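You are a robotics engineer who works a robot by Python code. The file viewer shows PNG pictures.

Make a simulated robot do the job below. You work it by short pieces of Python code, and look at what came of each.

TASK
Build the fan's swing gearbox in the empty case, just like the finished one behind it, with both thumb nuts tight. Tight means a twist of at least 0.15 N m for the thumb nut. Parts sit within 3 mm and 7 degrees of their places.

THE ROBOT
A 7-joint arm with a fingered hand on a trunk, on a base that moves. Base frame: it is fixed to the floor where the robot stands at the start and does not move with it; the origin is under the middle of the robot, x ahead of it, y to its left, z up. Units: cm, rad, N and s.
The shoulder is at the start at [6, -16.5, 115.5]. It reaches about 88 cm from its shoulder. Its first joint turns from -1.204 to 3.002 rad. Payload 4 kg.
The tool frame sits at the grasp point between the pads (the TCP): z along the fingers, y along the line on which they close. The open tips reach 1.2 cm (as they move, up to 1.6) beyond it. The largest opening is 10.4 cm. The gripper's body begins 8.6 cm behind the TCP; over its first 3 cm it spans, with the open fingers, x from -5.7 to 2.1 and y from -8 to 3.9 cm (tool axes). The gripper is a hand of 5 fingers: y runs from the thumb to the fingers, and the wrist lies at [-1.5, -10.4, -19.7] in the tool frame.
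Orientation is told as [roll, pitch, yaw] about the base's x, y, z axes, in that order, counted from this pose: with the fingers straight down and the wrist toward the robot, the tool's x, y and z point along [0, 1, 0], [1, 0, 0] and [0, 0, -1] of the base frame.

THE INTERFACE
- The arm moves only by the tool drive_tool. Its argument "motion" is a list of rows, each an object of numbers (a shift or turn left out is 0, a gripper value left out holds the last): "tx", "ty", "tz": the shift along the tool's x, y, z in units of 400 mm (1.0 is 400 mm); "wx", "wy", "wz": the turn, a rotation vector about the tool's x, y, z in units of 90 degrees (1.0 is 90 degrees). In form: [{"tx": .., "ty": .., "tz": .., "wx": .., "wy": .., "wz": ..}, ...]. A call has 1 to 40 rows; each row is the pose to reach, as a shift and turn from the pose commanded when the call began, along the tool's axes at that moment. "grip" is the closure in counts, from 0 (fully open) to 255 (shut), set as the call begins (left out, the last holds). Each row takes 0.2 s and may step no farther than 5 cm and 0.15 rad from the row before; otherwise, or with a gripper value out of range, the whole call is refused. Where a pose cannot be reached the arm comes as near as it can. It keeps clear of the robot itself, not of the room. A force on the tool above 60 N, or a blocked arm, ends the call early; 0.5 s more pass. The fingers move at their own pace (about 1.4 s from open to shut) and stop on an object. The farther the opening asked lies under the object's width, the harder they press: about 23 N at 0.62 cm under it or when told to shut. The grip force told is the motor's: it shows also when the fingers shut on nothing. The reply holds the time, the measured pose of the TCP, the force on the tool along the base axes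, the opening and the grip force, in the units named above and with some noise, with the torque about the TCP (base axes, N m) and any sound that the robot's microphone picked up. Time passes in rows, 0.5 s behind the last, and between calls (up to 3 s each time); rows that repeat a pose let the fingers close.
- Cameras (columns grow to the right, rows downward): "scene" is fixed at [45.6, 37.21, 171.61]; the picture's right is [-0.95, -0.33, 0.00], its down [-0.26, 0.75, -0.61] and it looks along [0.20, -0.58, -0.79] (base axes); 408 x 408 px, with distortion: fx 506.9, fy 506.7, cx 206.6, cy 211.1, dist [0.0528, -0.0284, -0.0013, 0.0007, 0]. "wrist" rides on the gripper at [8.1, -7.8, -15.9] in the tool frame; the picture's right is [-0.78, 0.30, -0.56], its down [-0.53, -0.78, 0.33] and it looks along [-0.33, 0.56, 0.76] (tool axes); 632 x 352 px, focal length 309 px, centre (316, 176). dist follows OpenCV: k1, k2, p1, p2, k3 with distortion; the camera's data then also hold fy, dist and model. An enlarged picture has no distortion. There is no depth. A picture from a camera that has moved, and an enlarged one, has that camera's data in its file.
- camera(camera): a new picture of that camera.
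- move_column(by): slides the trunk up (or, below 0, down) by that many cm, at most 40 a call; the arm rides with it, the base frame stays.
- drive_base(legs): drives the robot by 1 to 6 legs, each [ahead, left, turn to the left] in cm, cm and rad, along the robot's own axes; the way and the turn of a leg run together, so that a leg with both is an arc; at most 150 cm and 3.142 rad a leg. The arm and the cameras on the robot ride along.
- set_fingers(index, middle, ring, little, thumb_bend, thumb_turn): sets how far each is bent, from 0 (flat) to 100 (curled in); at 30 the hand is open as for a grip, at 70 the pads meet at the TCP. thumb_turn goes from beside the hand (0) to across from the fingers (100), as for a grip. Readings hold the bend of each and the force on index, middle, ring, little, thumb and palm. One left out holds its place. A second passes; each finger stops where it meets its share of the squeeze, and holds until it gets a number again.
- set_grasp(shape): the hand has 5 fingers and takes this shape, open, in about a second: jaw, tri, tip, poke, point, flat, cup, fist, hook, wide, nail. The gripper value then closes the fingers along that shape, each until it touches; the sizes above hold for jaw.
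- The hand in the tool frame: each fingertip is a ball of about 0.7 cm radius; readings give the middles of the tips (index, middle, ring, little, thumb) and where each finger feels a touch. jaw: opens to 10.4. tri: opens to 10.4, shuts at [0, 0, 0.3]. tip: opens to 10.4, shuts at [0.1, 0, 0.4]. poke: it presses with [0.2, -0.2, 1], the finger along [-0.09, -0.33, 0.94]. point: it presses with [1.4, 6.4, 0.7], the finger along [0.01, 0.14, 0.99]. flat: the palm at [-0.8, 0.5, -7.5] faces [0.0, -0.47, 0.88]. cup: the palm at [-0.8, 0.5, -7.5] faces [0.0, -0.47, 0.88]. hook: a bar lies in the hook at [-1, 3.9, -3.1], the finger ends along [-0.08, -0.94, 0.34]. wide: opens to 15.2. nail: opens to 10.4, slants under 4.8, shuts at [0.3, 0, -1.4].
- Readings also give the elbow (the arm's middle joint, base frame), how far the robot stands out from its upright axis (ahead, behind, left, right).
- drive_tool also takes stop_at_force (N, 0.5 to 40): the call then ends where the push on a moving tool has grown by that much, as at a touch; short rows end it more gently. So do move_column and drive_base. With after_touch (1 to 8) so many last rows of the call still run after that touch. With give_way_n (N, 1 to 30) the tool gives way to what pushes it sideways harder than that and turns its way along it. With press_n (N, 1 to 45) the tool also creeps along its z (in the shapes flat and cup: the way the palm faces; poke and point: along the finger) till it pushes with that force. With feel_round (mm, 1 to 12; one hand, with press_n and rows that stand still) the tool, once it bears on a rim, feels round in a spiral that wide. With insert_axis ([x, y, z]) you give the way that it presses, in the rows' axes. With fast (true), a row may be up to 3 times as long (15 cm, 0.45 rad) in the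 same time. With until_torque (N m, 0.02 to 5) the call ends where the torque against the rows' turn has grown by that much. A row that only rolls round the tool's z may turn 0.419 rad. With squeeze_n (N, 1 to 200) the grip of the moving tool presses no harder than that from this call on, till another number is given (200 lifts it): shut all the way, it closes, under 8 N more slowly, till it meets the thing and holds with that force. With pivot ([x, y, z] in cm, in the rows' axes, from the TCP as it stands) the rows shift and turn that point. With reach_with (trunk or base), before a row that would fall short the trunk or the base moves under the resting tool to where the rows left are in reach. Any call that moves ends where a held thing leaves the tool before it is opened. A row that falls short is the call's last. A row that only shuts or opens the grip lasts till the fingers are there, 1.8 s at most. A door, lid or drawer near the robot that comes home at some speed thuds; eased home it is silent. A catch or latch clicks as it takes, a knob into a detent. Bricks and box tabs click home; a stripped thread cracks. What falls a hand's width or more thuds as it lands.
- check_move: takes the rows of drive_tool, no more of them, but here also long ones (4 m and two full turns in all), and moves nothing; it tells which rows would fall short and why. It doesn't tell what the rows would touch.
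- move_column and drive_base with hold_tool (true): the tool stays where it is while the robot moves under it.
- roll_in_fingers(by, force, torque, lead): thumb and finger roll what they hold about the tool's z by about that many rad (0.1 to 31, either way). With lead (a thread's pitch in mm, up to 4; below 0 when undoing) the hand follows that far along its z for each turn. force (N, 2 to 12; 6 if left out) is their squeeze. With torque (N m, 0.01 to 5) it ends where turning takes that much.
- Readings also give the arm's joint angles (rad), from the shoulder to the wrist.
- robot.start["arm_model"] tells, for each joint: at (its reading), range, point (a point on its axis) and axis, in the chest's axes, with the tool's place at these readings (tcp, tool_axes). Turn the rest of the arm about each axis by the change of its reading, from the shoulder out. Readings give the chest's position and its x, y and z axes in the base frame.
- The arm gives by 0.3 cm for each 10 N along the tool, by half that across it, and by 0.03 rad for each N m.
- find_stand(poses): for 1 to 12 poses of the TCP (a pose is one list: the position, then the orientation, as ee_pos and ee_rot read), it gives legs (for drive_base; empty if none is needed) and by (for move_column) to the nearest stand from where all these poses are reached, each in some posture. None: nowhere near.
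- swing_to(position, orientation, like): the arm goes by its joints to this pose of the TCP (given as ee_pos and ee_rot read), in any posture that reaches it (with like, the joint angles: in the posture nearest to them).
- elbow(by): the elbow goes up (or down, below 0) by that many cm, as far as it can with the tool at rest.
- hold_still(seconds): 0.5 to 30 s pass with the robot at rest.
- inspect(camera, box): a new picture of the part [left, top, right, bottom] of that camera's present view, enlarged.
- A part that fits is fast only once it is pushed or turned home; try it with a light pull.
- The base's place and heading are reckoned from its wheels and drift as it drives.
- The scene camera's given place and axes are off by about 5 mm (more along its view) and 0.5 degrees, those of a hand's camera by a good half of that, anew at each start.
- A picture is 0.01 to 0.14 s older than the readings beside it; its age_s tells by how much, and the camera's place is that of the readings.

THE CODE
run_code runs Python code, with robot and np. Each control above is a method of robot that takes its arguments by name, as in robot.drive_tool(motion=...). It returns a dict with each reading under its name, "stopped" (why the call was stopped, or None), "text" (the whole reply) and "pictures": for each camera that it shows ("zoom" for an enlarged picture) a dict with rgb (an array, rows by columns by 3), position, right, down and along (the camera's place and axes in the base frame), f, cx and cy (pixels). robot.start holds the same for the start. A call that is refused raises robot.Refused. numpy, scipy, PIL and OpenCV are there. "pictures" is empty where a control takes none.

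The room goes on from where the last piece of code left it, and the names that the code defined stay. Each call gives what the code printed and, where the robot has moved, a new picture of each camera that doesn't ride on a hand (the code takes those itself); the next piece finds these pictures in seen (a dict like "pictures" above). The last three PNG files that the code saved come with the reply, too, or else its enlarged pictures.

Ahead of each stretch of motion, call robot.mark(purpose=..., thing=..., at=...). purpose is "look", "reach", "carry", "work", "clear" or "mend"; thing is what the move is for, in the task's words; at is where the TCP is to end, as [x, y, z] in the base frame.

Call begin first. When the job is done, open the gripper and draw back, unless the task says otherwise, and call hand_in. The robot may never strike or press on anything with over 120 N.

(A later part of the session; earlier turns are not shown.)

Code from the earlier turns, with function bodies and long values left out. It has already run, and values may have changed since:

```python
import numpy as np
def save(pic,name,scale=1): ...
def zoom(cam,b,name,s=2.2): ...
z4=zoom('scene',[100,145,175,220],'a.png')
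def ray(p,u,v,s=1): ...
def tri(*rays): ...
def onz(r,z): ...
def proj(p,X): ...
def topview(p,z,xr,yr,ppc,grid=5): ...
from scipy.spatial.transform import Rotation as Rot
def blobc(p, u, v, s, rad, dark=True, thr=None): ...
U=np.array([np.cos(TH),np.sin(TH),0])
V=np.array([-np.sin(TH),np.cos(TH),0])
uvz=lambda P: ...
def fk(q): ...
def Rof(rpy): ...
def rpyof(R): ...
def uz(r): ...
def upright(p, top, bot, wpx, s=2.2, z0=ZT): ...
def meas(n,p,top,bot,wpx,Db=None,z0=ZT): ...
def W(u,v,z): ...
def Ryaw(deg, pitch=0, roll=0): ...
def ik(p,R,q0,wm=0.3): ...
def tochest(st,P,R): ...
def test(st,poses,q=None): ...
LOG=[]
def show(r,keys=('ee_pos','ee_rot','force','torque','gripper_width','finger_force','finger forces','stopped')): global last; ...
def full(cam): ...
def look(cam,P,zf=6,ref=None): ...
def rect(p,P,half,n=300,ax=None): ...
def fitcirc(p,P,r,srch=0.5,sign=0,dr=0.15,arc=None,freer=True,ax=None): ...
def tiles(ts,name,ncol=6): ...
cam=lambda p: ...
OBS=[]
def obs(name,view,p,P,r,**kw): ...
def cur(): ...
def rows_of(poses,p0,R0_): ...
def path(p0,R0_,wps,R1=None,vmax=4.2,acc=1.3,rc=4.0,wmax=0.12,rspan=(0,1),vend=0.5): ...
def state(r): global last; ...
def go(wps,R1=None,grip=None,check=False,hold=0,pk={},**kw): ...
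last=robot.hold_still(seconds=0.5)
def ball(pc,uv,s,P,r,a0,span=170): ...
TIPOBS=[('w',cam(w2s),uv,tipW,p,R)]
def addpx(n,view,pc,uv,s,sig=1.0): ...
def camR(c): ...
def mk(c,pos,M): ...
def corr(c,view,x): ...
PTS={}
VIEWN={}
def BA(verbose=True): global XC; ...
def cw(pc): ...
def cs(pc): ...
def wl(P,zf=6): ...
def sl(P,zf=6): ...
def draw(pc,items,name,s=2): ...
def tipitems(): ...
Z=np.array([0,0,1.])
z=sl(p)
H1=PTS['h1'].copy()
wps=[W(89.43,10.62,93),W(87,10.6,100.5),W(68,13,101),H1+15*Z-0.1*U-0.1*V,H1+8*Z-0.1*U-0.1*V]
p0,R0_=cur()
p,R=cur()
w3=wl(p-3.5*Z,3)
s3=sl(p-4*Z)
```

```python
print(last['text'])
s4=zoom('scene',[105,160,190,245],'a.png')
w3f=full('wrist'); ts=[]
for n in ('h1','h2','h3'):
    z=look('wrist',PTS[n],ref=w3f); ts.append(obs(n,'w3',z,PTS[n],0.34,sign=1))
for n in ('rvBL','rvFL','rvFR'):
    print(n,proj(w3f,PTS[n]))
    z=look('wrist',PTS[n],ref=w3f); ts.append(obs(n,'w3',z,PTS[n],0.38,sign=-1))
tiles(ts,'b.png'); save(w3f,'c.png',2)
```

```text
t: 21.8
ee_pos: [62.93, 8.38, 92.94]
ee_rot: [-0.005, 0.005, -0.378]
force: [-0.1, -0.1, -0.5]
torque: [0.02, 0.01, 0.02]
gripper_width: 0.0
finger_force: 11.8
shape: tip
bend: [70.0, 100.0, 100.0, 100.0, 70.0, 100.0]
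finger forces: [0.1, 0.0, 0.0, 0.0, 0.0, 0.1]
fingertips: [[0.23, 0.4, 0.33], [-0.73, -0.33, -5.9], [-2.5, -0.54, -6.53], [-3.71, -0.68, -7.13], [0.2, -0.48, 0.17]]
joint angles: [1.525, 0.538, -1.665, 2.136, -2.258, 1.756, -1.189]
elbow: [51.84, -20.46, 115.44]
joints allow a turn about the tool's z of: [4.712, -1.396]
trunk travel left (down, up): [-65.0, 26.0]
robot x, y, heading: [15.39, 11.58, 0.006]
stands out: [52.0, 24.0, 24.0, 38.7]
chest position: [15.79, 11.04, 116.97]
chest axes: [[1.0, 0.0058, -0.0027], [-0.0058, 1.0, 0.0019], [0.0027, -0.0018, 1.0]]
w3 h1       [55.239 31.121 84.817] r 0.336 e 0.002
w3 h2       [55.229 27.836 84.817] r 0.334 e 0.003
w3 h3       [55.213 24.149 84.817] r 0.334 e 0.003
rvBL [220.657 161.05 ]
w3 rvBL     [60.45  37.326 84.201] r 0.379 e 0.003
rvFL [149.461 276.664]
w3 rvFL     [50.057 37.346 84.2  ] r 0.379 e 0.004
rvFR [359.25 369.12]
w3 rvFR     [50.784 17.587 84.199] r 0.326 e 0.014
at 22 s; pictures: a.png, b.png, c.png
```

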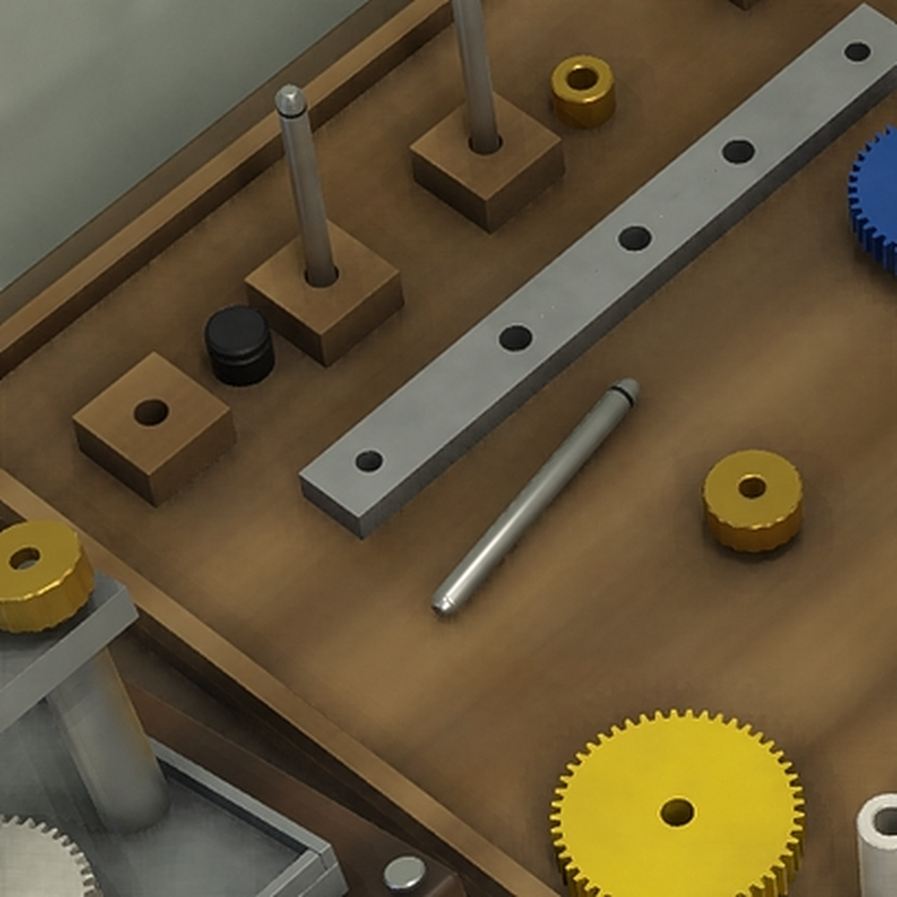

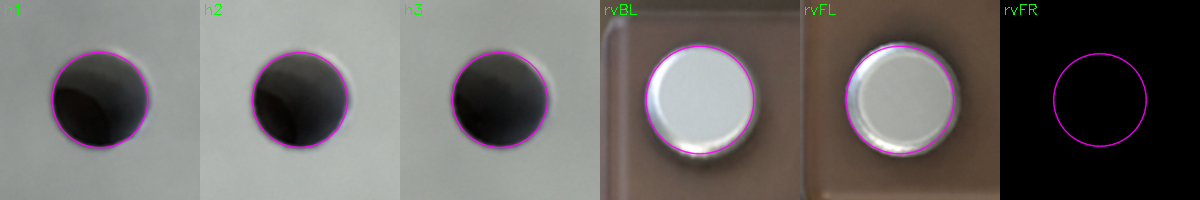

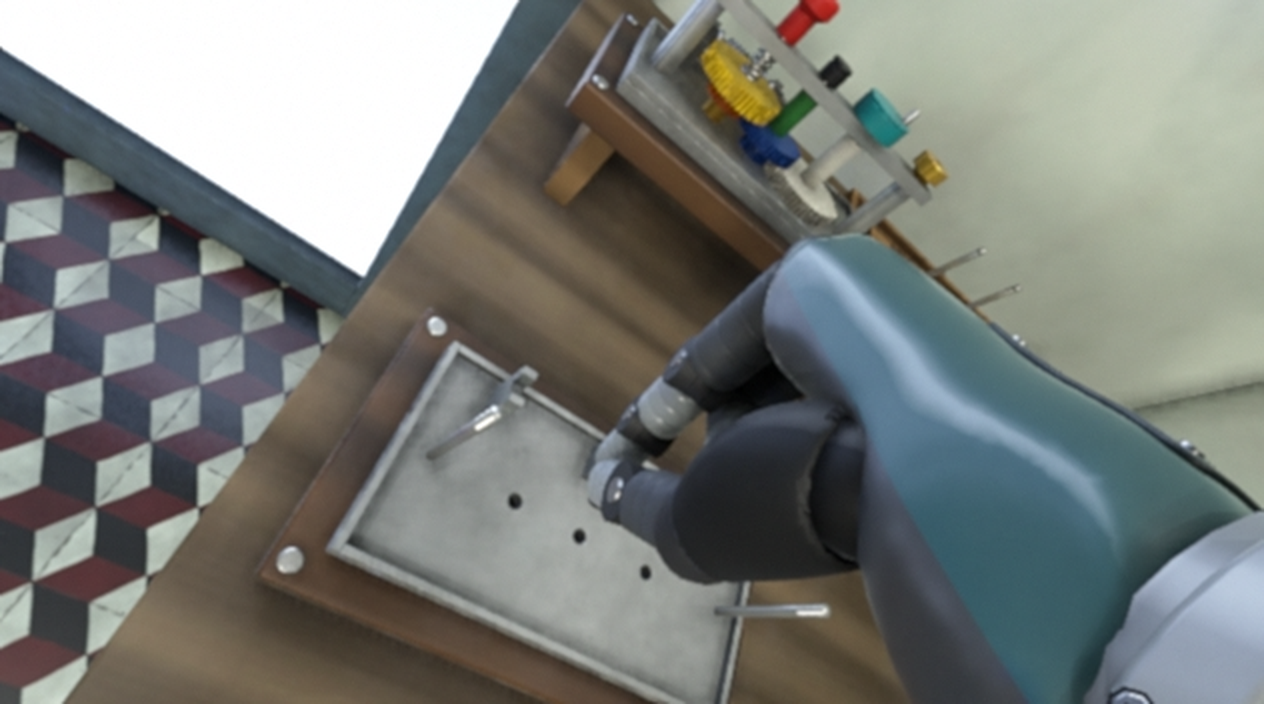

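```python
OBS[:]=[o for o in OBS if not(o[0]=='rvFR' and o[1]=='w3')]
BA()
ZT=PTS['b0'][2]-0.8
top=onz(ray(cs(s4),631,381,2.2),ZT+0.3); bot=onz(ray(cs(s4),438,610,2.2),ZT+0.3)
print(uvz(top),uvz(bot),np.linalg.norm(top-bot),np.degrees(np.arctan2(-(bot-top)@U,(bot-top)@V)))
def chest(dz=0):
    Rb=np.array(last['chest axes']).T; return Rb,np.array(last['chest position'])+dz*Z
def ikw(P,R,q,dz=0):
    Rb,c=chest(dz); q,e=ik(Rb.T@(P-c),Rb.T@R,q); return q,e,uvz(Rb@fk(q)[2][3]+c)
def Rlean(yaw,lean):  # lean>0: camera side down
    return Ryaw(yaw)@Rot.from_euler('y',np.radians(-lean)).as_matrix()
print(Rlean(0,30)[:,0])
qn=np.array(last['joint angles'])
for yaw in (-30,0,30,60,90):
    q=qn.copy()
    for y in np.linspace(0,yaw,4): q,e,el=ikw(PTS['h3']+5*Z,Ryaw(y),q)
    for lean in (20,35,50,65,80):
        q,e,el=ikw(PTS['h3']+5*Z,Rlean(yaw,lean),q); print(yaw,lean,round(e,2),np.round(q,2),np.round(el))
```

```text
cost 10.430201874530267 
scene [-1.148  0.229  0.873  0.006 -0.008  0.004] 
wrist [ 0.022 -0.141  0.255  0.002 -0.001 -0.005] +- [0.066 0.066 0.268 0.002 0.002 0.002] 
w0 [-0.034  0.039  0.002]
b0 [85.156  8.527 83.717] [0.098 0.147 0.194]
b1 [85.14   4.124 83.718] [0.097 0.148 0.194]
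b2 [85.13   0.422 83.718] [0.101 0.15  0.194]
b3 [85.12  -2.881 83.718] [0.103 0.151 0.194]
b4 [85.108 -6.782 83.719] [0.105 0.153 0.194]
blacktop [89.718  7.953 83.93 ] [0.1   0.164 0.24 ]
blkBL [90.574 11.941 83.993] [0.106 0.159 0.223]
blkFL [88.127 12.014 83.995] [0.106 0.166 0.222]
blkFR [88.204  9.61  83.994] [0.103 0.158 0.222]
brBL [86.057  9.739 83.716] [0.101 0.148 0.195]
h1 [55.552 31.055 84.632] [0.104 0.147 0.208]
h2 [55.561 27.754 84.632] [0.102 0.147 0.207]
h3 [55.566 24.053 84.632] [0.101 0.149 0.207]
rvBL [60.739 37.303 84.016] [0.111 0.152 0.226]
rvBR [60.819 17.648 84.014] [0.106 0.16  0.226]
rvFL [50.324 37.271 84.016] [0.11  0.15  0.226]
rvFR [50.376 17.632 84.013] [0.106 0.161 0.226]
sh0hole [89.367 10.771 83.996] [0.101 0.154 0.222]
sh0top [89.434 10.664 89.797] [0.114 0.175 0.262]
traycorner [93.826 14.286 83.767] [0.131 0.172 0.269]
[('blkBL', 'S', array([ 0.1, -1.6])), ('blkFL', 'w2', array([1.5, 0.5])), ('blkFL', 'S', array([-1.2,  2.7])), ('tip', 'w', array([-0.  , -0.02])), ('tip', 'S', array([0.01, 0.  ]))]
[82.73   3.109 83.217] [81.556 10.142 83.217] 7.13024103907264 9.473247012862158
[ 0.317  0.806 -0.5  ]
-30 20 0.0 [ 1.9   0.27 -2.21  1.89 -1.63  1.66 -0.83] [ 54.   8. 126.]
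-30 35 0.0 [ 1.87  0.14 -2.27  1.68 -1.47  1.75 -1.06] [ 54.  12. 126.]
-30 50 0.0 [ 1.81  0.01 -2.34  1.47 -1.37  1.88 -1.28] [ 53.  17. 124.]
-30 65 0.01 [ 1.73 -0.14 -2.47  1.26 -1.29  2.   -1.52] [ 51.  21. 121.]
-30 80 4.18 [ 1.72 -0.19 -2.56  1.25 -1.24  2.   -1.68] [ 50.  22. 120.]
0 20 0.0 [ 1.88  0.39 -2.17  2.11 -2.    1.6  -1.13] [ 55.   4. 126.]
0 35 0.0 [ 1.91  0.18 -2.26  1.96 -1.82  1.67 -1.23] [ 54.  11. 127.]
0 50 0.0 [ 1.87  0.01 -2.33  1.8  -1.71  1.78 -1.38] [ 52.  16. 126.]
0 65 0.0 [ 1.79 -0.12 -2.4   1.64 -1.65  1.91 -1.54] [ 51.  20. 123.]
0 80 0.01 [ 1.72 -0.27 -2.54  1.48 -1.59  2.   -1.71] [ 48.  24. 120.]
30 20 0.01 [ 1.71  0.65 -2.02  2.29 -2.4   1.53 -1.63] [ 55.  -4. 120.]
30 35 0.0 [ 1.87  0.35 -2.24  2.22 -2.27  1.61 -1.51] [ 55.   5. 125.]
30 50 0.0 [ 1.9   0.09 -2.36  2.12 -2.14  1.71 -1.48] [ 53.  14. 127.]
30 65 0.0 [ 1.85 -0.09 -2.43  2.01 -2.05  1.84 -1.54] [ 51.  19. 125.]
30 80 0.01 [ 1.76 -0.22 -2.52  1.88 -2.02  1.99 -1.63] [ 49.  23. 121.]
60 20 0.01 [ 1.45  0.94 -1.76  2.35 -2.54  1.22 -2.3 ] [ 52. -13. 114.]
60 35 0.01 [ 1.59  0.75 -2.01  2.39 -2.74  1.45 -2.14] [ 54.  -8. 117.]
60 50 0.01 [ 1.8   0.4  -2.36  2.38 -2.77  1.65 -1.86] [ 56.   3. 123.]
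60 65 0.01 [ 1.85  0.05 -2.56  2.31 -2.66  1.83 -1.65] [ 53.  15. 125.]
60 80 2.03 [ 1.75 -0.02 -2.56  2.21 -2.66  2.   -1.8 ] [ 53.  17. 121.]
90 20 0.0 [ 1.73  1.05 -2.06  2.28 -2.26  0.66 -2.9 ] [ 50. -17. 119.]
90 35 0.01 [ 1.45  1.08 -1.85  2.4  -2.72  0.88 -2.79] [ 49. -17. 114.]
90 50 3.18 [ 1.1   1.06 -1.5   2.44 -2.85  1.05 -2.99] [ 48. -18. 109.]
90 65 9.01 [ 1.34  1.01 -1.68  2.47 -2.85  1.15 -2.99] [ 50. -16. 112.]
90 80 14.63 [ 1.54  0.9  -1.82  2.49 -2.85  1.31 -2.99] [ 53. -12. 116.]
at 22 s; pictures: none, as the robot has not moved
```

```python
SD=(bot-top)/np.linalg.norm(bot-top); G=top+1.9*SD
robot.mark(purpose='mend',thing='dropped shaft',at=list(G))
r=robot.set_grasp(shape='nail'); state(r)
go([W(60,26,97),W(78,6,96),G*[1,1,0]+88.5*Z],Ryaw(9.5),grip=212,pk=dict(rc=6))
print(last['text'])
p,R=cur()
w4=wl(p-1.5*Z,2.5); draw(w4,tipitems()+[('l',[top,bot])],'a.png')
s5=sl(p-1*Z); draw(s5,tipitems()+[('l',[top,bot])],'b.png');
```

```text
uvz [55.478 30.839 92.97 ] rpy [-0.3  0.3 -0. ] F [0.0, 0.1, -0.5] T [0.02, 0.03, 0.0] w 9.09 ff 0.0 [0.1, 0.1, 0.0, 0.0, 0.1, 0.0] tips [-0.18, 5.47, 0.28] [0.0, -5.67, 0.16] elbow [ 56.  -0. 115.] q [ 1.52  0.54 -1.66  2.14 -2.26  1.76 -1.19] stop None
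uvz [82.364  5.23  88.33 ] rpy [ 0.  -0.2  9.4] F [0.1, -0.3, 0.2] T [-0.01, -0.01, -0.01] w 1.78 ff 0.1 [0.0, 0.1, 0.0, 0.0, 0.1, 0.0] tips [0.28, 1.59, -1.43] [0.15, -1.62, -1.57] elbow [ 48. -18. 115.] q [ 1.4   1.12 -1.62  1.51 -2.12  0.87 -2.31] stop None
   >> joints allow a turn about the tool's z of: [2.269, -0.349]
t: 25.9
ee_pos: [78.55, -25.32, 88.33]
ee_rot: [0.0, -0.003, -0.211]
force: [0.1, -0.3, 0.2]
torque: [-0.01, -0.01, -0.01]
gripper_width: 1.78
finger_force: 0.1
shape: nail
bend: [72.0, 93.0, 95.0, 96.0, 50.0, 100.0]
finger forces: [0.0, 0.1, 0.0, 0.0, 0.1, 0.0]
fingertips: [[0.28, 1.59, -1.43], [-0.87, -0.42, -4.71], [-2.45, -0.73, -5.43], [-3.64, -0.93, -6.18], [0.15, -1.62, -1.57]]
joint angles: [1.396, 1.115, -1.616, 1.506, -2.117, 0.867, -2.306]
elbow: [38.2, -34.79, 114.96]
joints allow a turn about the tool's z of: [2.269, -0.349]
trunk travel left (down, up): [-66.6, 24.4]
robot x, y, heading: [15.39, 11.59, 0.006]
stands out: [69.0, 24.0, 24.0, 52.9]
chest position: [15.73, 10.82, 118.11]
chest axes: [[1.0, 0.006, -0.0026], [-0.006, 1.0, 0.0037], [0.0026, -0.0037, 1.0]]
at 26 s; pictures: scene, a.png, b.png
```

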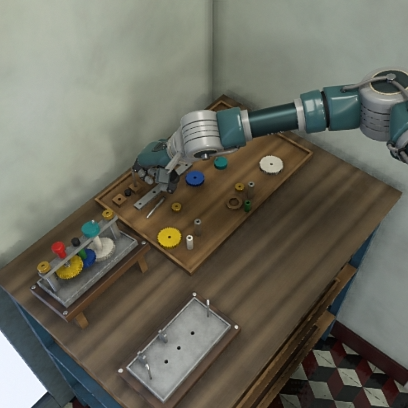

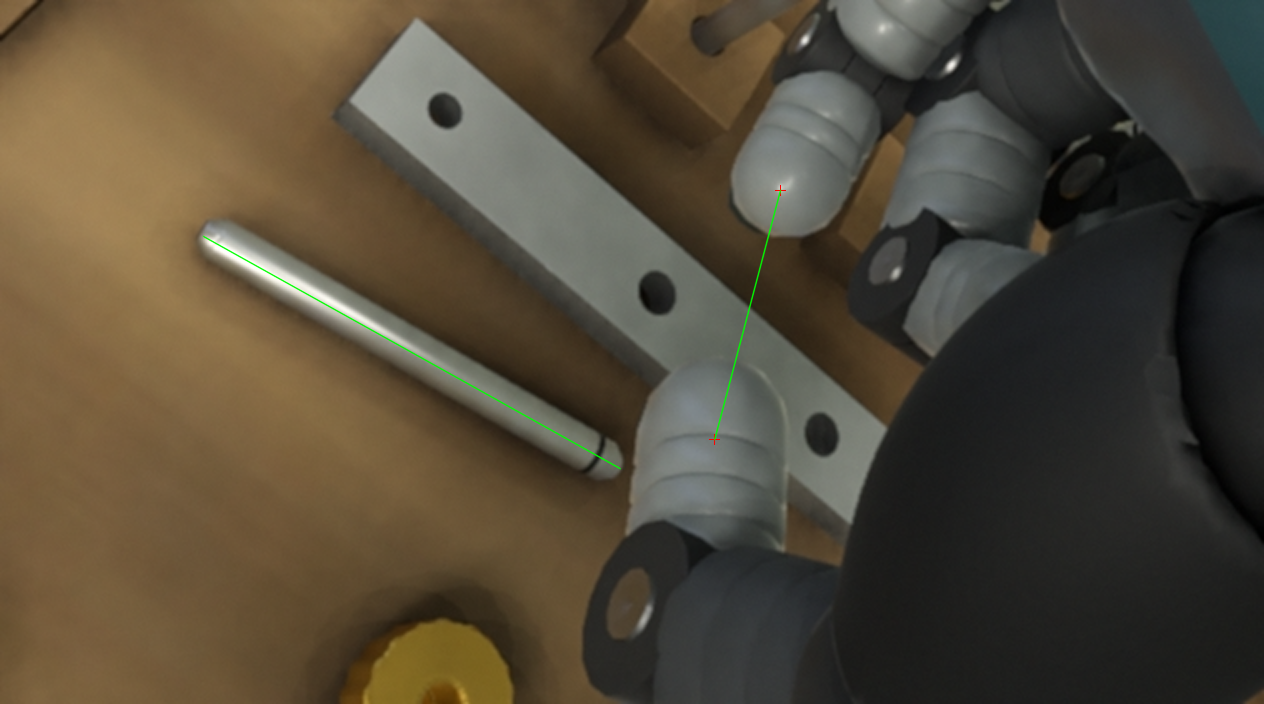

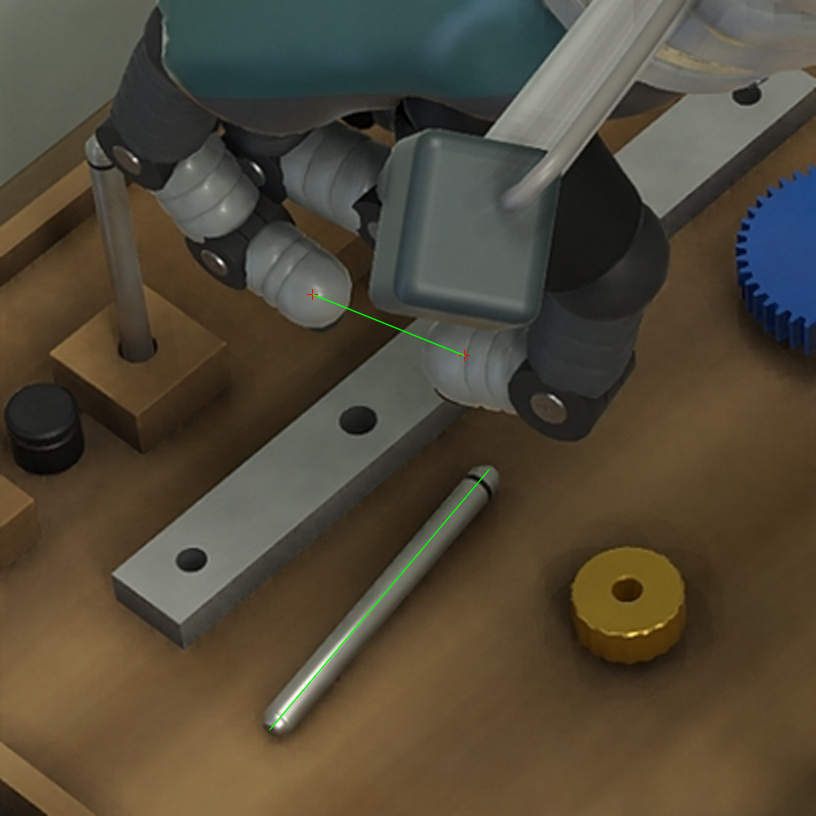

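```python
w4f=full('wrist'); ts=[]
for n,rr in (('b0',0.28),('b1',0.35),('b2',0.35)):
    z=look('wrist',PTS[n],ref=w4f); ts.append(obs(n,'w4',z,PTS[n],rr,sign=1))
p,R=cur(); tipT=(np.array(last['fingertips'][0])+np.array([0.28,1.59,-1.43]))/2; tipW=p+R@tipT
zt=look('wrist',tipW,ref=w4f); save(zt,'b.png',2); st_=look('scene',tipW)
u0=proj(cw(zt),tipW); uv,t=ball(zt,u0,1,tipW,0.62,100); ts.append(t); print(u0,uv); TIPOBS.append(('w',cam(zt),uv,tipW,p,R))
u0=proj(cs(st_),tipW); uv,t=ball(st_,u0,1,tipW,0.65,35); ts.append(t); print(u0,uv); TIPOBS.append(('S',cam(st_),uv,tipW,p,R))
tiles(ts,'a.png'); BA(False); print({n:uvz(PTS[n]) for n in ('b0','h1')})
ZT=PTS['b0'][2]-0.8
def tool_pt(pc,uv,s,axis,val):
    o,d=ray(pc,*uv,s); p,R=cur(); o=R.T@(o-p); d=R.T@d; return o+d*(val-o[axis])/d[axis]
print('thumb IP pin',tool_pt(w4,(630,604),2,0,1.05),tool_pt(s5,(547,406),2,0,1.05))
print('index DIP pin',tool_pt(w4,(803,40),2,0,1.05),tool_pt(s5,(214,262),2,0,1.05),'PIP',tool_pt(s5,(128,160),2,0,1.3))
zn=wl(W(78.3,3.9,83.8)); c,rr,e,t=fitcirc(zn,W(78.3,3.9,ZT+0.9),0.25,sign=0,srch=0.6); print('nut',uvz(c),rr)
zs=wl(G,3.2); save(zs,'c.png',2)
```

```text
w4 b0       [84.984  8.538 83.717] r 0.287 e 0.001
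w4 b1       [84.936  4.106 83.718] r 0.355 e 0.002
w4 b2       [84.896  0.389 83.718] r 0.355 e 0.002
ball 0.7100520939279255 0.005224619117888074 [326.824 183.647]
[315.714 197.122] [326.824 183.647]
ball 0.6874326451025832 0.006502512894533852 [210.173 198.032]
[209.998 200.828] [210.173 198.032]
cost 13.62655497916156 
scene [-1.299  0.216  0.948  0.007 -0.009  0.005] 
wrist [-0.029 -0.079  0.159  0.003 -0.001 -0.005] +- [0.065 0.064 0.211 0.002 0.002 0.002] 
w0 [-0.034  0.041  0.002]
{'b0': array([85.069,  8.609, 83.76 ]), 'h1': array([55.466, 31.108, 84.655])}
thumb IP pin [ 1.05  -3.877 -2.651] [ 1.05  -4.08  -2.624]
index DIP pin [ 1.05   3.035 -2.21 ] [ 1.05   3.103 -2.156] PIP [ 1.3    4.496 -4.31 ]
nut [78.261  4.003 83.86 ] 0.29167554078723035
at 26 s; pictures: b.png, a.png, c.png
```

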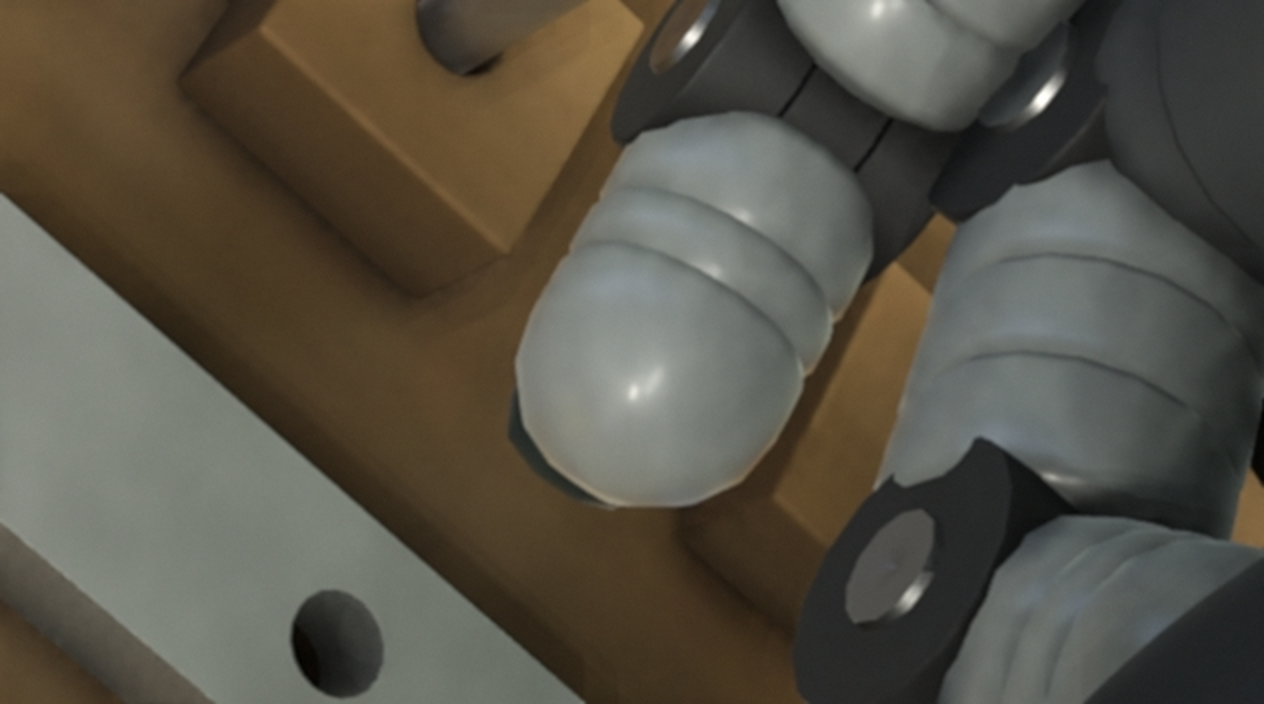

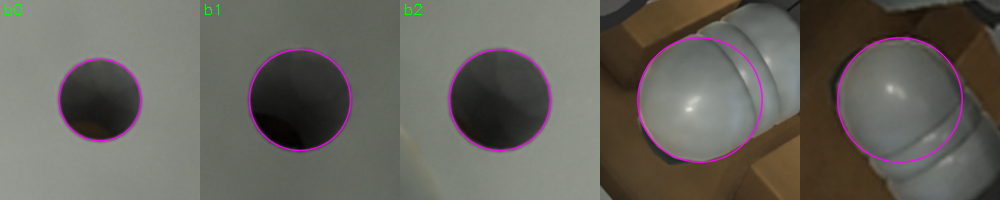

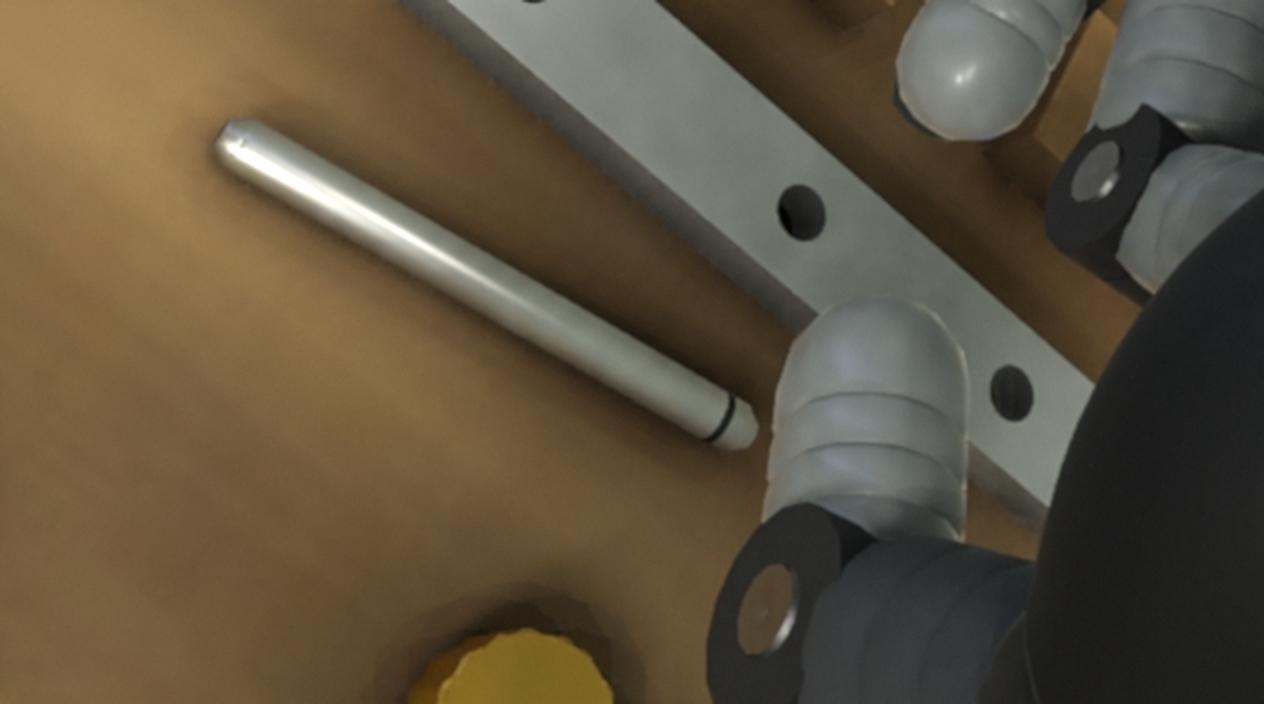

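```python
top=onz(ray(zs,753,427,2),ZT+0.3); bot=onz(ray(zs,222,141,2),ZT+0.3); print(uvz(top),uvz(bot),np.linalg.norm(top-bot))
z4c=cs(z4); SH=[]
for t_,b_ in [((186,443),(231,648)),((388,285),(424,491)),((582,133),(610,342))]:
    SH.append(onz(ray(z4c,*t_,2.2),PTS['sh0top'][2])); print(uvz(SH[-1]),uvz(onz(ray(z4c,*b_,2.2),PTS['sh0hole'][2])))
print(uvz(PTS['sh0top']),uvz(PTS['sh0hole']))
robot.mark(purpose='reach',thing='second shaft',at=list(SH[1]-0.8*Z))
go([W(82.6,5.3,93.5),SH[1]+3.2*Z-0.1*V],Ryaw(0),pk=dict(rc=4,vmax=3))
state(robot.set_grasp(shape='tip'))
p,R=cur(); w5=wl(SH[1]-2*Z,3); draw(w5,tipitems()+[('c',SH[1],0.15),('c',SH[1]-5.8*Z,0.34)],'a.png');
```

```text
[82.701  3.225 83.26 ] [81.437 10.17  83.26 ] 7.058916736766818
[89.298 10.773 89.87 ] [89.297 10.844 84.048]
[89.271  5.768 89.87 ] [89.294  5.818 84.048]
[89.249  0.758 89.87 ] [89.25   0.822 84.048]
[89.323 10.748 89.87 ] [89.273 10.851 84.048]
uvz [89.282  5.677 93.07 ] rpy [0.1 0.2 0.2] F [0.7, 0.2, 0.4] T [0.0, 0.01, -0.02] w 1.78 ff 0.1 [0.0, 0.0, 0.0, 0.2, 0.0, 0.0] tips [0.28, 1.59, -1.43] [0.15, -1.62, -1.57] elbow [ 52. -13. 116.] q [ 1.48  0.94 -1.56  1.2  -2.05  0.99 -2.35] stop None
   >> joints allow a turn about the tool's z of: [1.396, -0.349]
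uvz [89.247  5.685 93.05 ] rpy [0.1 0.2 0.2] F [-0.5, -0.1, -0.8] T [-0.02, 0.02, 0.02] w 9.11 ff 0.1 [0.0, 0.0, 0.0, 0.0, 0.0, 0.0] tips [0.0, 5.46, 0.27] [0.21, -5.76, 0.18] elbow [ 52. -13. 116.] q [ 1.48  0.94 -1.56  1.2  -2.05  0.99 -2.34] stop None
at 29 s; pictures: scene, a.png
```

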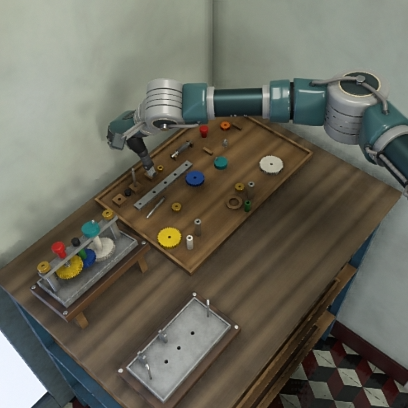

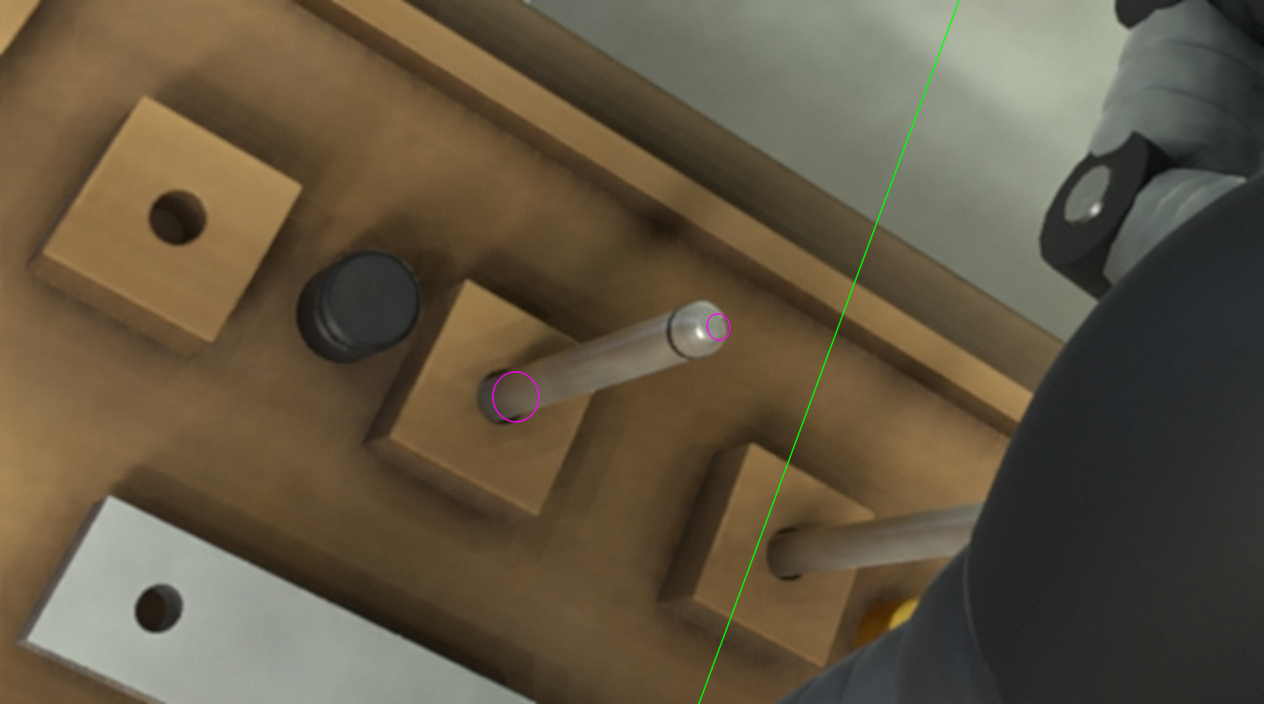

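```python
w5f=full('wrist'); ts=[]
z=look('wrist',PTS['b0'],ref=w5f); ts.append(obs('b0','w5',z,PTS['b0'],0.28,sign=1))
OBS[:]=[o for o in OBS if o[0]!='sh0hole']
z=look('wrist',PTS['sh0hole'],ref=w5f); ts.append(obs('sh0hole','w5',z,PTS['sh0hole'],0.38,sign=1))
ts.append(obs('sh0hole','S',s4,onz(ray(s4,151,411,2.2),83.3),0.38,sign=1))
tiles(ts,'b.png')
OBS[:]=[o for o in OBS if o[0] not in('sh0top','blkBL','blkFL','blkFR')]
BA(False); print({n:uvz(PTS[n]) for n in ('b0','h1','sh0hole','blacktop')}, VIEWN)
z=wl(SH[1]-3*Z,6); draw(z,[('c',SH[1],0.15),('c',SH[1]-5.8*Z,0.34)],'a.png'); w5z=z
```

```text
w5 b0       [84.836  8.678 83.76 ] r 0.287 e 0.001
w5 sh0hole  [89.078 10.905 84.048] r 0.362 e 0.002
S sh0hole  [89.862  9.983 83.3  ] r 0.361 e 0.003
cost 11.191300937961865 
scene [-1.154  0.18   0.959  0.007 -0.007  0.005] 
wrist [-0.025 -0.088  0.169  0.003 -0.    -0.005] +- [0.066 0.067 0.214 0.002 0.002 0.002] 
w0 [-0.032  0.049  0.002]
{'b0': array([85.059,  8.619, 83.762]), 'h1': array([55.479, 31.095, 84.665]), 'sh0hole': array([89.24 , 10.876, 84.149]), 'blacktop': array([89.619,  8.04 , 83.965])} {'w1': array([ 0.001,  0.003, -0.001,  0.   , -0.   ,  0.   ]), 'w2': array([-0.005,  0.015, -0.002,  0.001,  0.   , -0.   ]), 'w3': array([ 0.003, -0.005,  0.005, -0.   , -0.   , -0.   ]), 'w4': array([-0.007,  0.002, -0.002,  0.   ,  0.   , -0.   ]), 'w5': array([ 0.008, -0.018,  0.004, -0.002, -0.001,  0.   ])}
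at 34 s; pictures: b.png, a.png
```

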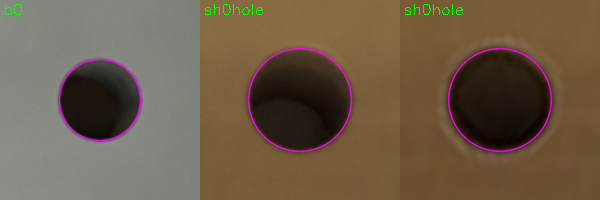

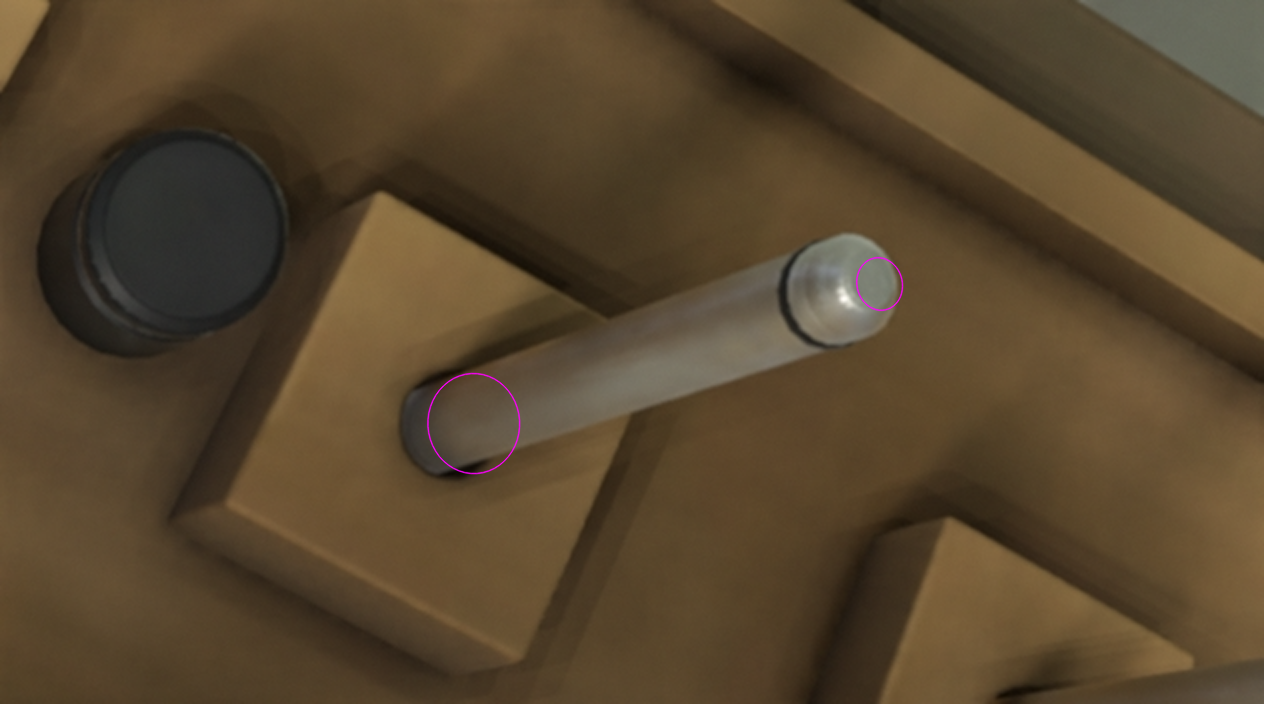

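```python
b=onz(ray(w5z,452,424,2),84.15); o,d=ray(w5z,875,285,2); t=((b[:2]-o[:2])@d[:2])/(d[:2]@d[:2]); T2=o+t*d; print(uvz(b),uvz(T2))
S2=np.r_[(b[:2]+T2[:2])/2,T2[2]]
go([S2-0.85*Z-0.12*V],Ryaw(0),grip=215,pk=dict(vmax=1.2,acc=0.5,vend=0.3),hold=2)
p,R=cur(); print('shaft in tool',R.T@(S2-p))
z=wl(p-0.5*Z,6); draw(z,tipitems()+[('c',S2,0.15),('c',S2-1.2*Z,0.3)],'a.png')
z=sl(p); draw(z,tipitems()+[('c',S2,0.15),('c',S2-1.2*Z,0.3)],'b.png');
```

```text
[89.167  5.934 84.15 ] [89.137  5.906 90.144]
uvz [89.21   5.831 89.24 ] rpy [0.1 0.2 0.2] F [0.8, -0.3, 0.5] T [-0.01, 0.03, 0.0] w 1.84 ff 0.1 [0.9, 0.0, 0.0, 0.1, 0.9, 0.1] tips [0.22, 0.81, 0.15] [0.03, -1.08, 0.1] elbow [ 52. -13. 115.] q [ 1.41  0.92 -1.57  1.18 -2.08  0.92 -2.31] stop None
   >> mean force: [0.3, 0.1, -0.21]
   >> touch: [[0.05, 0.21, 0.22], -, -, -, [0.01, -0.41, 0.19]]
   >> joints allow a turn about the tool's z of: [1.396, -0.349]
shaft in tool [ 0.09  -0.061 -0.904]
at 38 s; pictures: scene, a.png, b.png
```

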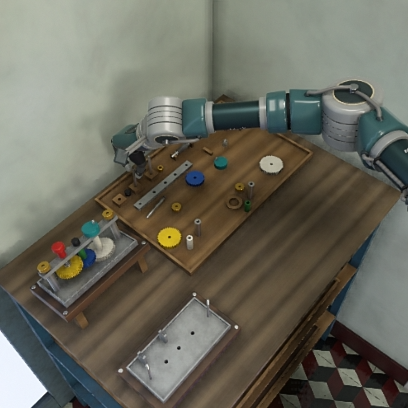

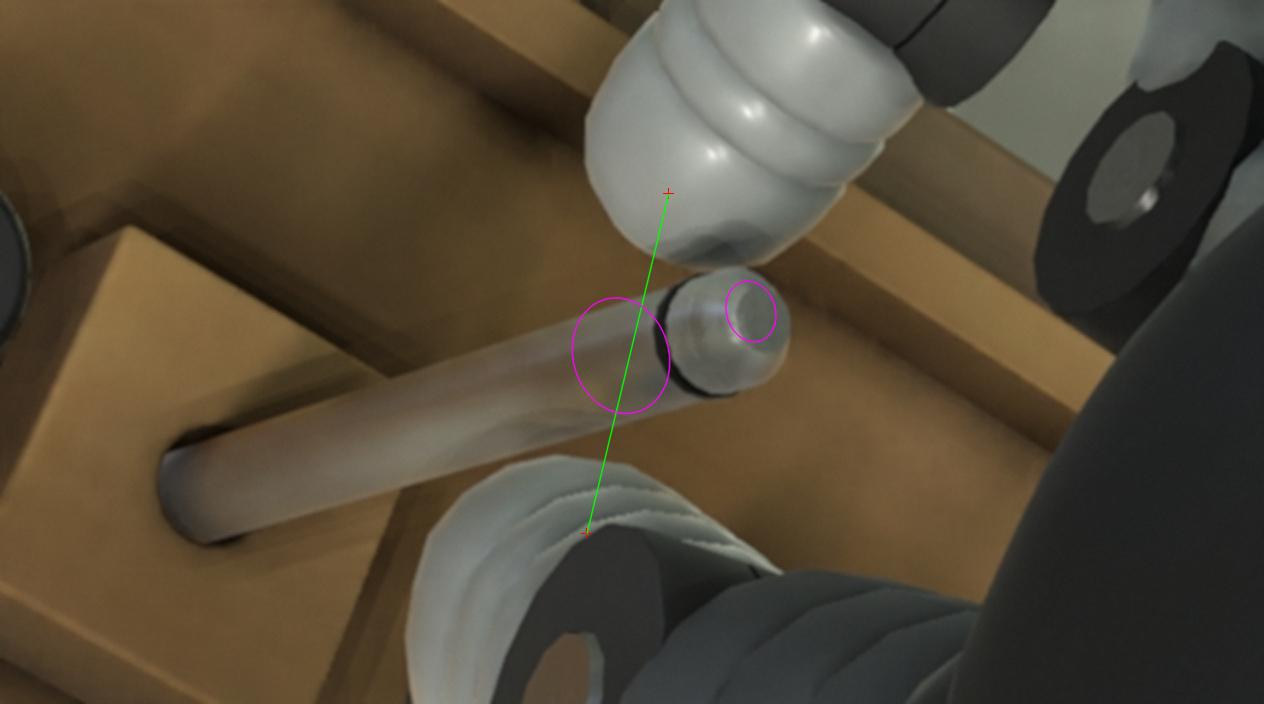

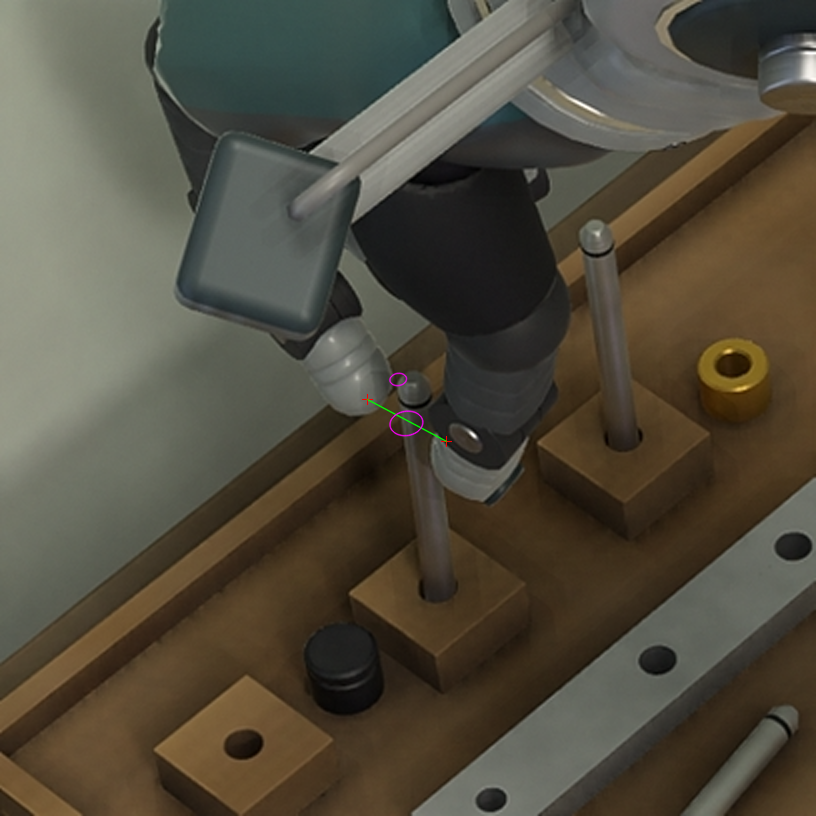

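```python
print(last['text'])
state(robot.hold_still(seconds=0.5)); print(last['bend'])
p,R=cur()
z=wl(p-0.5*Z,6); draw(z,tipitems()+[('c',S2,0.15),('c',S2-1.2*Z,0.3)],'a.png')
z=sl(p); draw(z,tipitems()+[('c',S2,0.15),('c',S2-1.2*Z,0.3)],'b.png');
```

```text
t: 37.6
ee_pos: [85.14, -27.27, 89.24]
ee_rot: [0.001, 0.003, -0.372]
force: [0.8, -0.3, 0.5]
mean force: [0.3, 0.1, -0.21]
torque: [-0.01, 0.03, 0.0]
gripper_width: 1.84
finger_force: 0.1
shape: tip
bend: [71.0, 94.0, 96.0, 97.0, 63.0, 100.0]
finger forces: [0.9, 0.0, 0.0, 0.1, 0.9, 0.1]
fingertips: [[0.22, 0.81, 0.15], [-1.03, -0.49, -4.99], [-2.46, -0.69, -5.74], [-3.63, -0.84, -6.27], [0.03, -1.08, 0.1]]
touch: [[0.05, 0.21, 0.22], -, -, -, [0.01, -0.41, 0.19]]
joint angles: [1.412, 0.922, -1.574, 1.178, -2.08, 0.923, -2.313]
elbow: [43.48, -30.92, 114.58]
joints allow a turn about the tool's z of: [1.396, -0.349]
trunk travel left (down, up): [-67.5, 23.5]
robot x, y, heading: [15.39, 11.59, 0.006]
stands out: [73.8, 24.0, 24.0, 49.1]
chest position: [15.75, 10.8, 118.02]
chest axes: [[1.0, 0.006, -0.003], [-0.006, 1.0, 0.0036], [0.003, -0.0035, 1.0]]
uvz [89.214  5.822 89.25 ] rpy [0.1 0.2 0.2] F [-0.8, 0.2, 0.5] T [0.0, 0.01, -0.01] w 1.79 ff 0.1 [0.1, 0.0, 0.1, 0.0, 0.0, 0.0] tips [0.01, 1.45, 0.38] [0.0, -1.59, 0.32] elbow [ 52. -13. 115.] q [ 1.41  0.92 -1.57  1.18 -2.08  0.92 -2.31] stop None
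   >> mean force: [-0.01, -0.08, -0.06]
[64.0, 93.0, 95.0, 96.0, 63.0, 100.0]
at 38 s; pictures: scene, a.png, b.png
```

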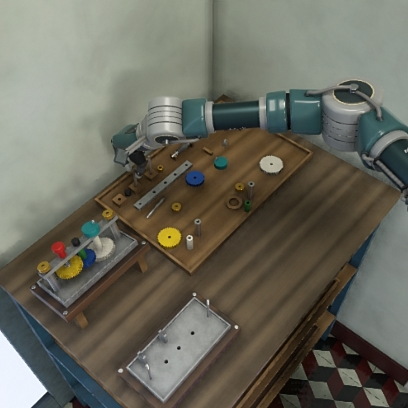

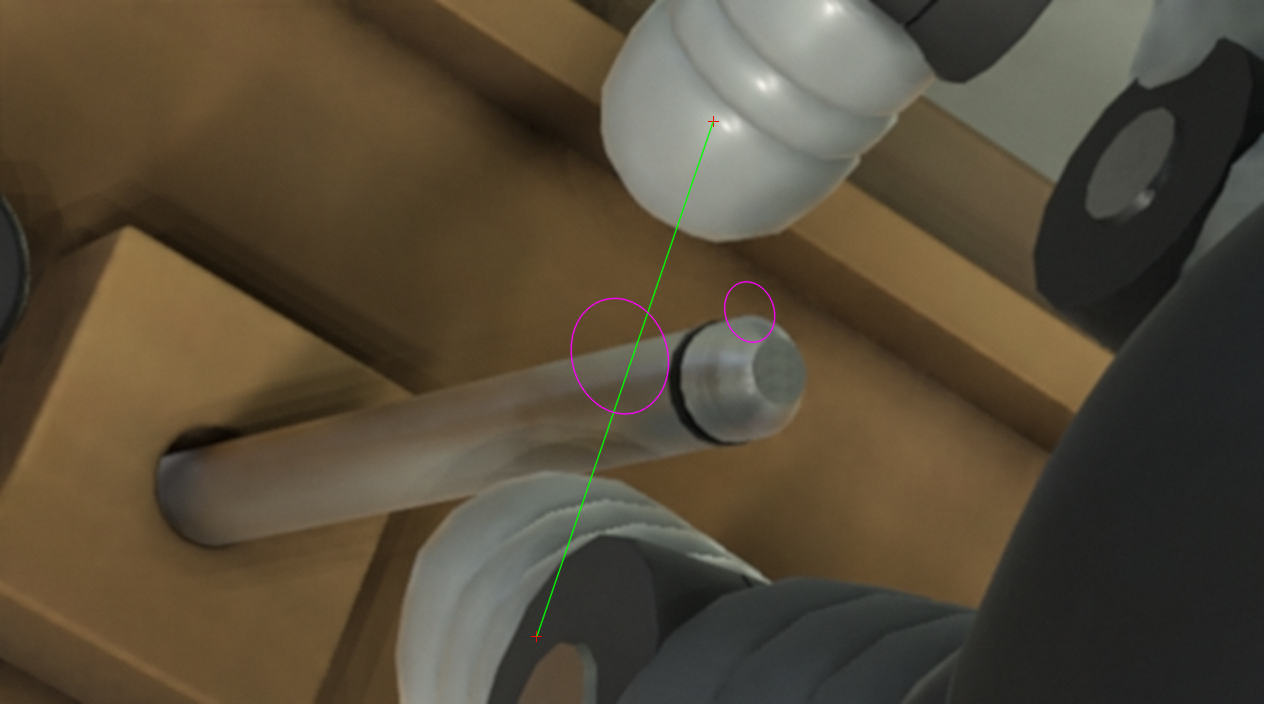

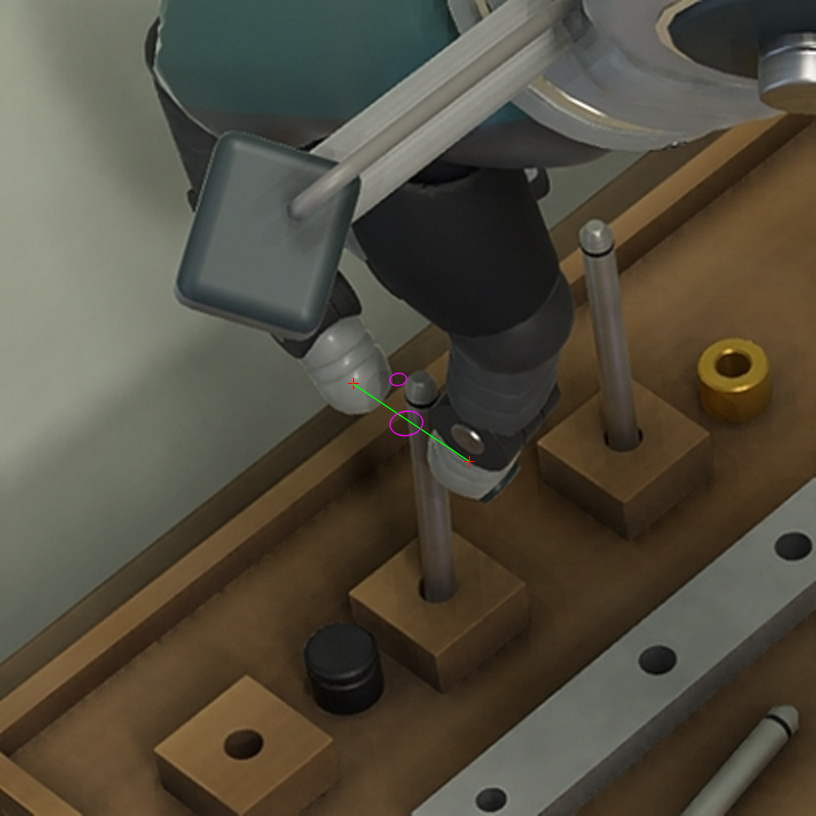

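```python
for k in range(3):
    z=wl(p-0.5*Z,6); c,rr,e,t=fitcirc(z,onz(ray(z,778,372,2),S2[2]),0.14,srch=0.35,sign=0); print(R.T@(c-p),rr,z.get('age_s'))
draw(z,tipitems()+[('c',c,0.15),('c',S2-1.2*Z,0.3)],'a.png');
```

```text
[-0.167 -0.255 -0.894] 0.16207491269121704 0.053
[-0.167 -0.254 -0.894] 0.16193406105192945 0.053
[-0.166 -0.254 -0.894] 0.1616063177011365 0.053
at 38 s; pictures: a.png
```

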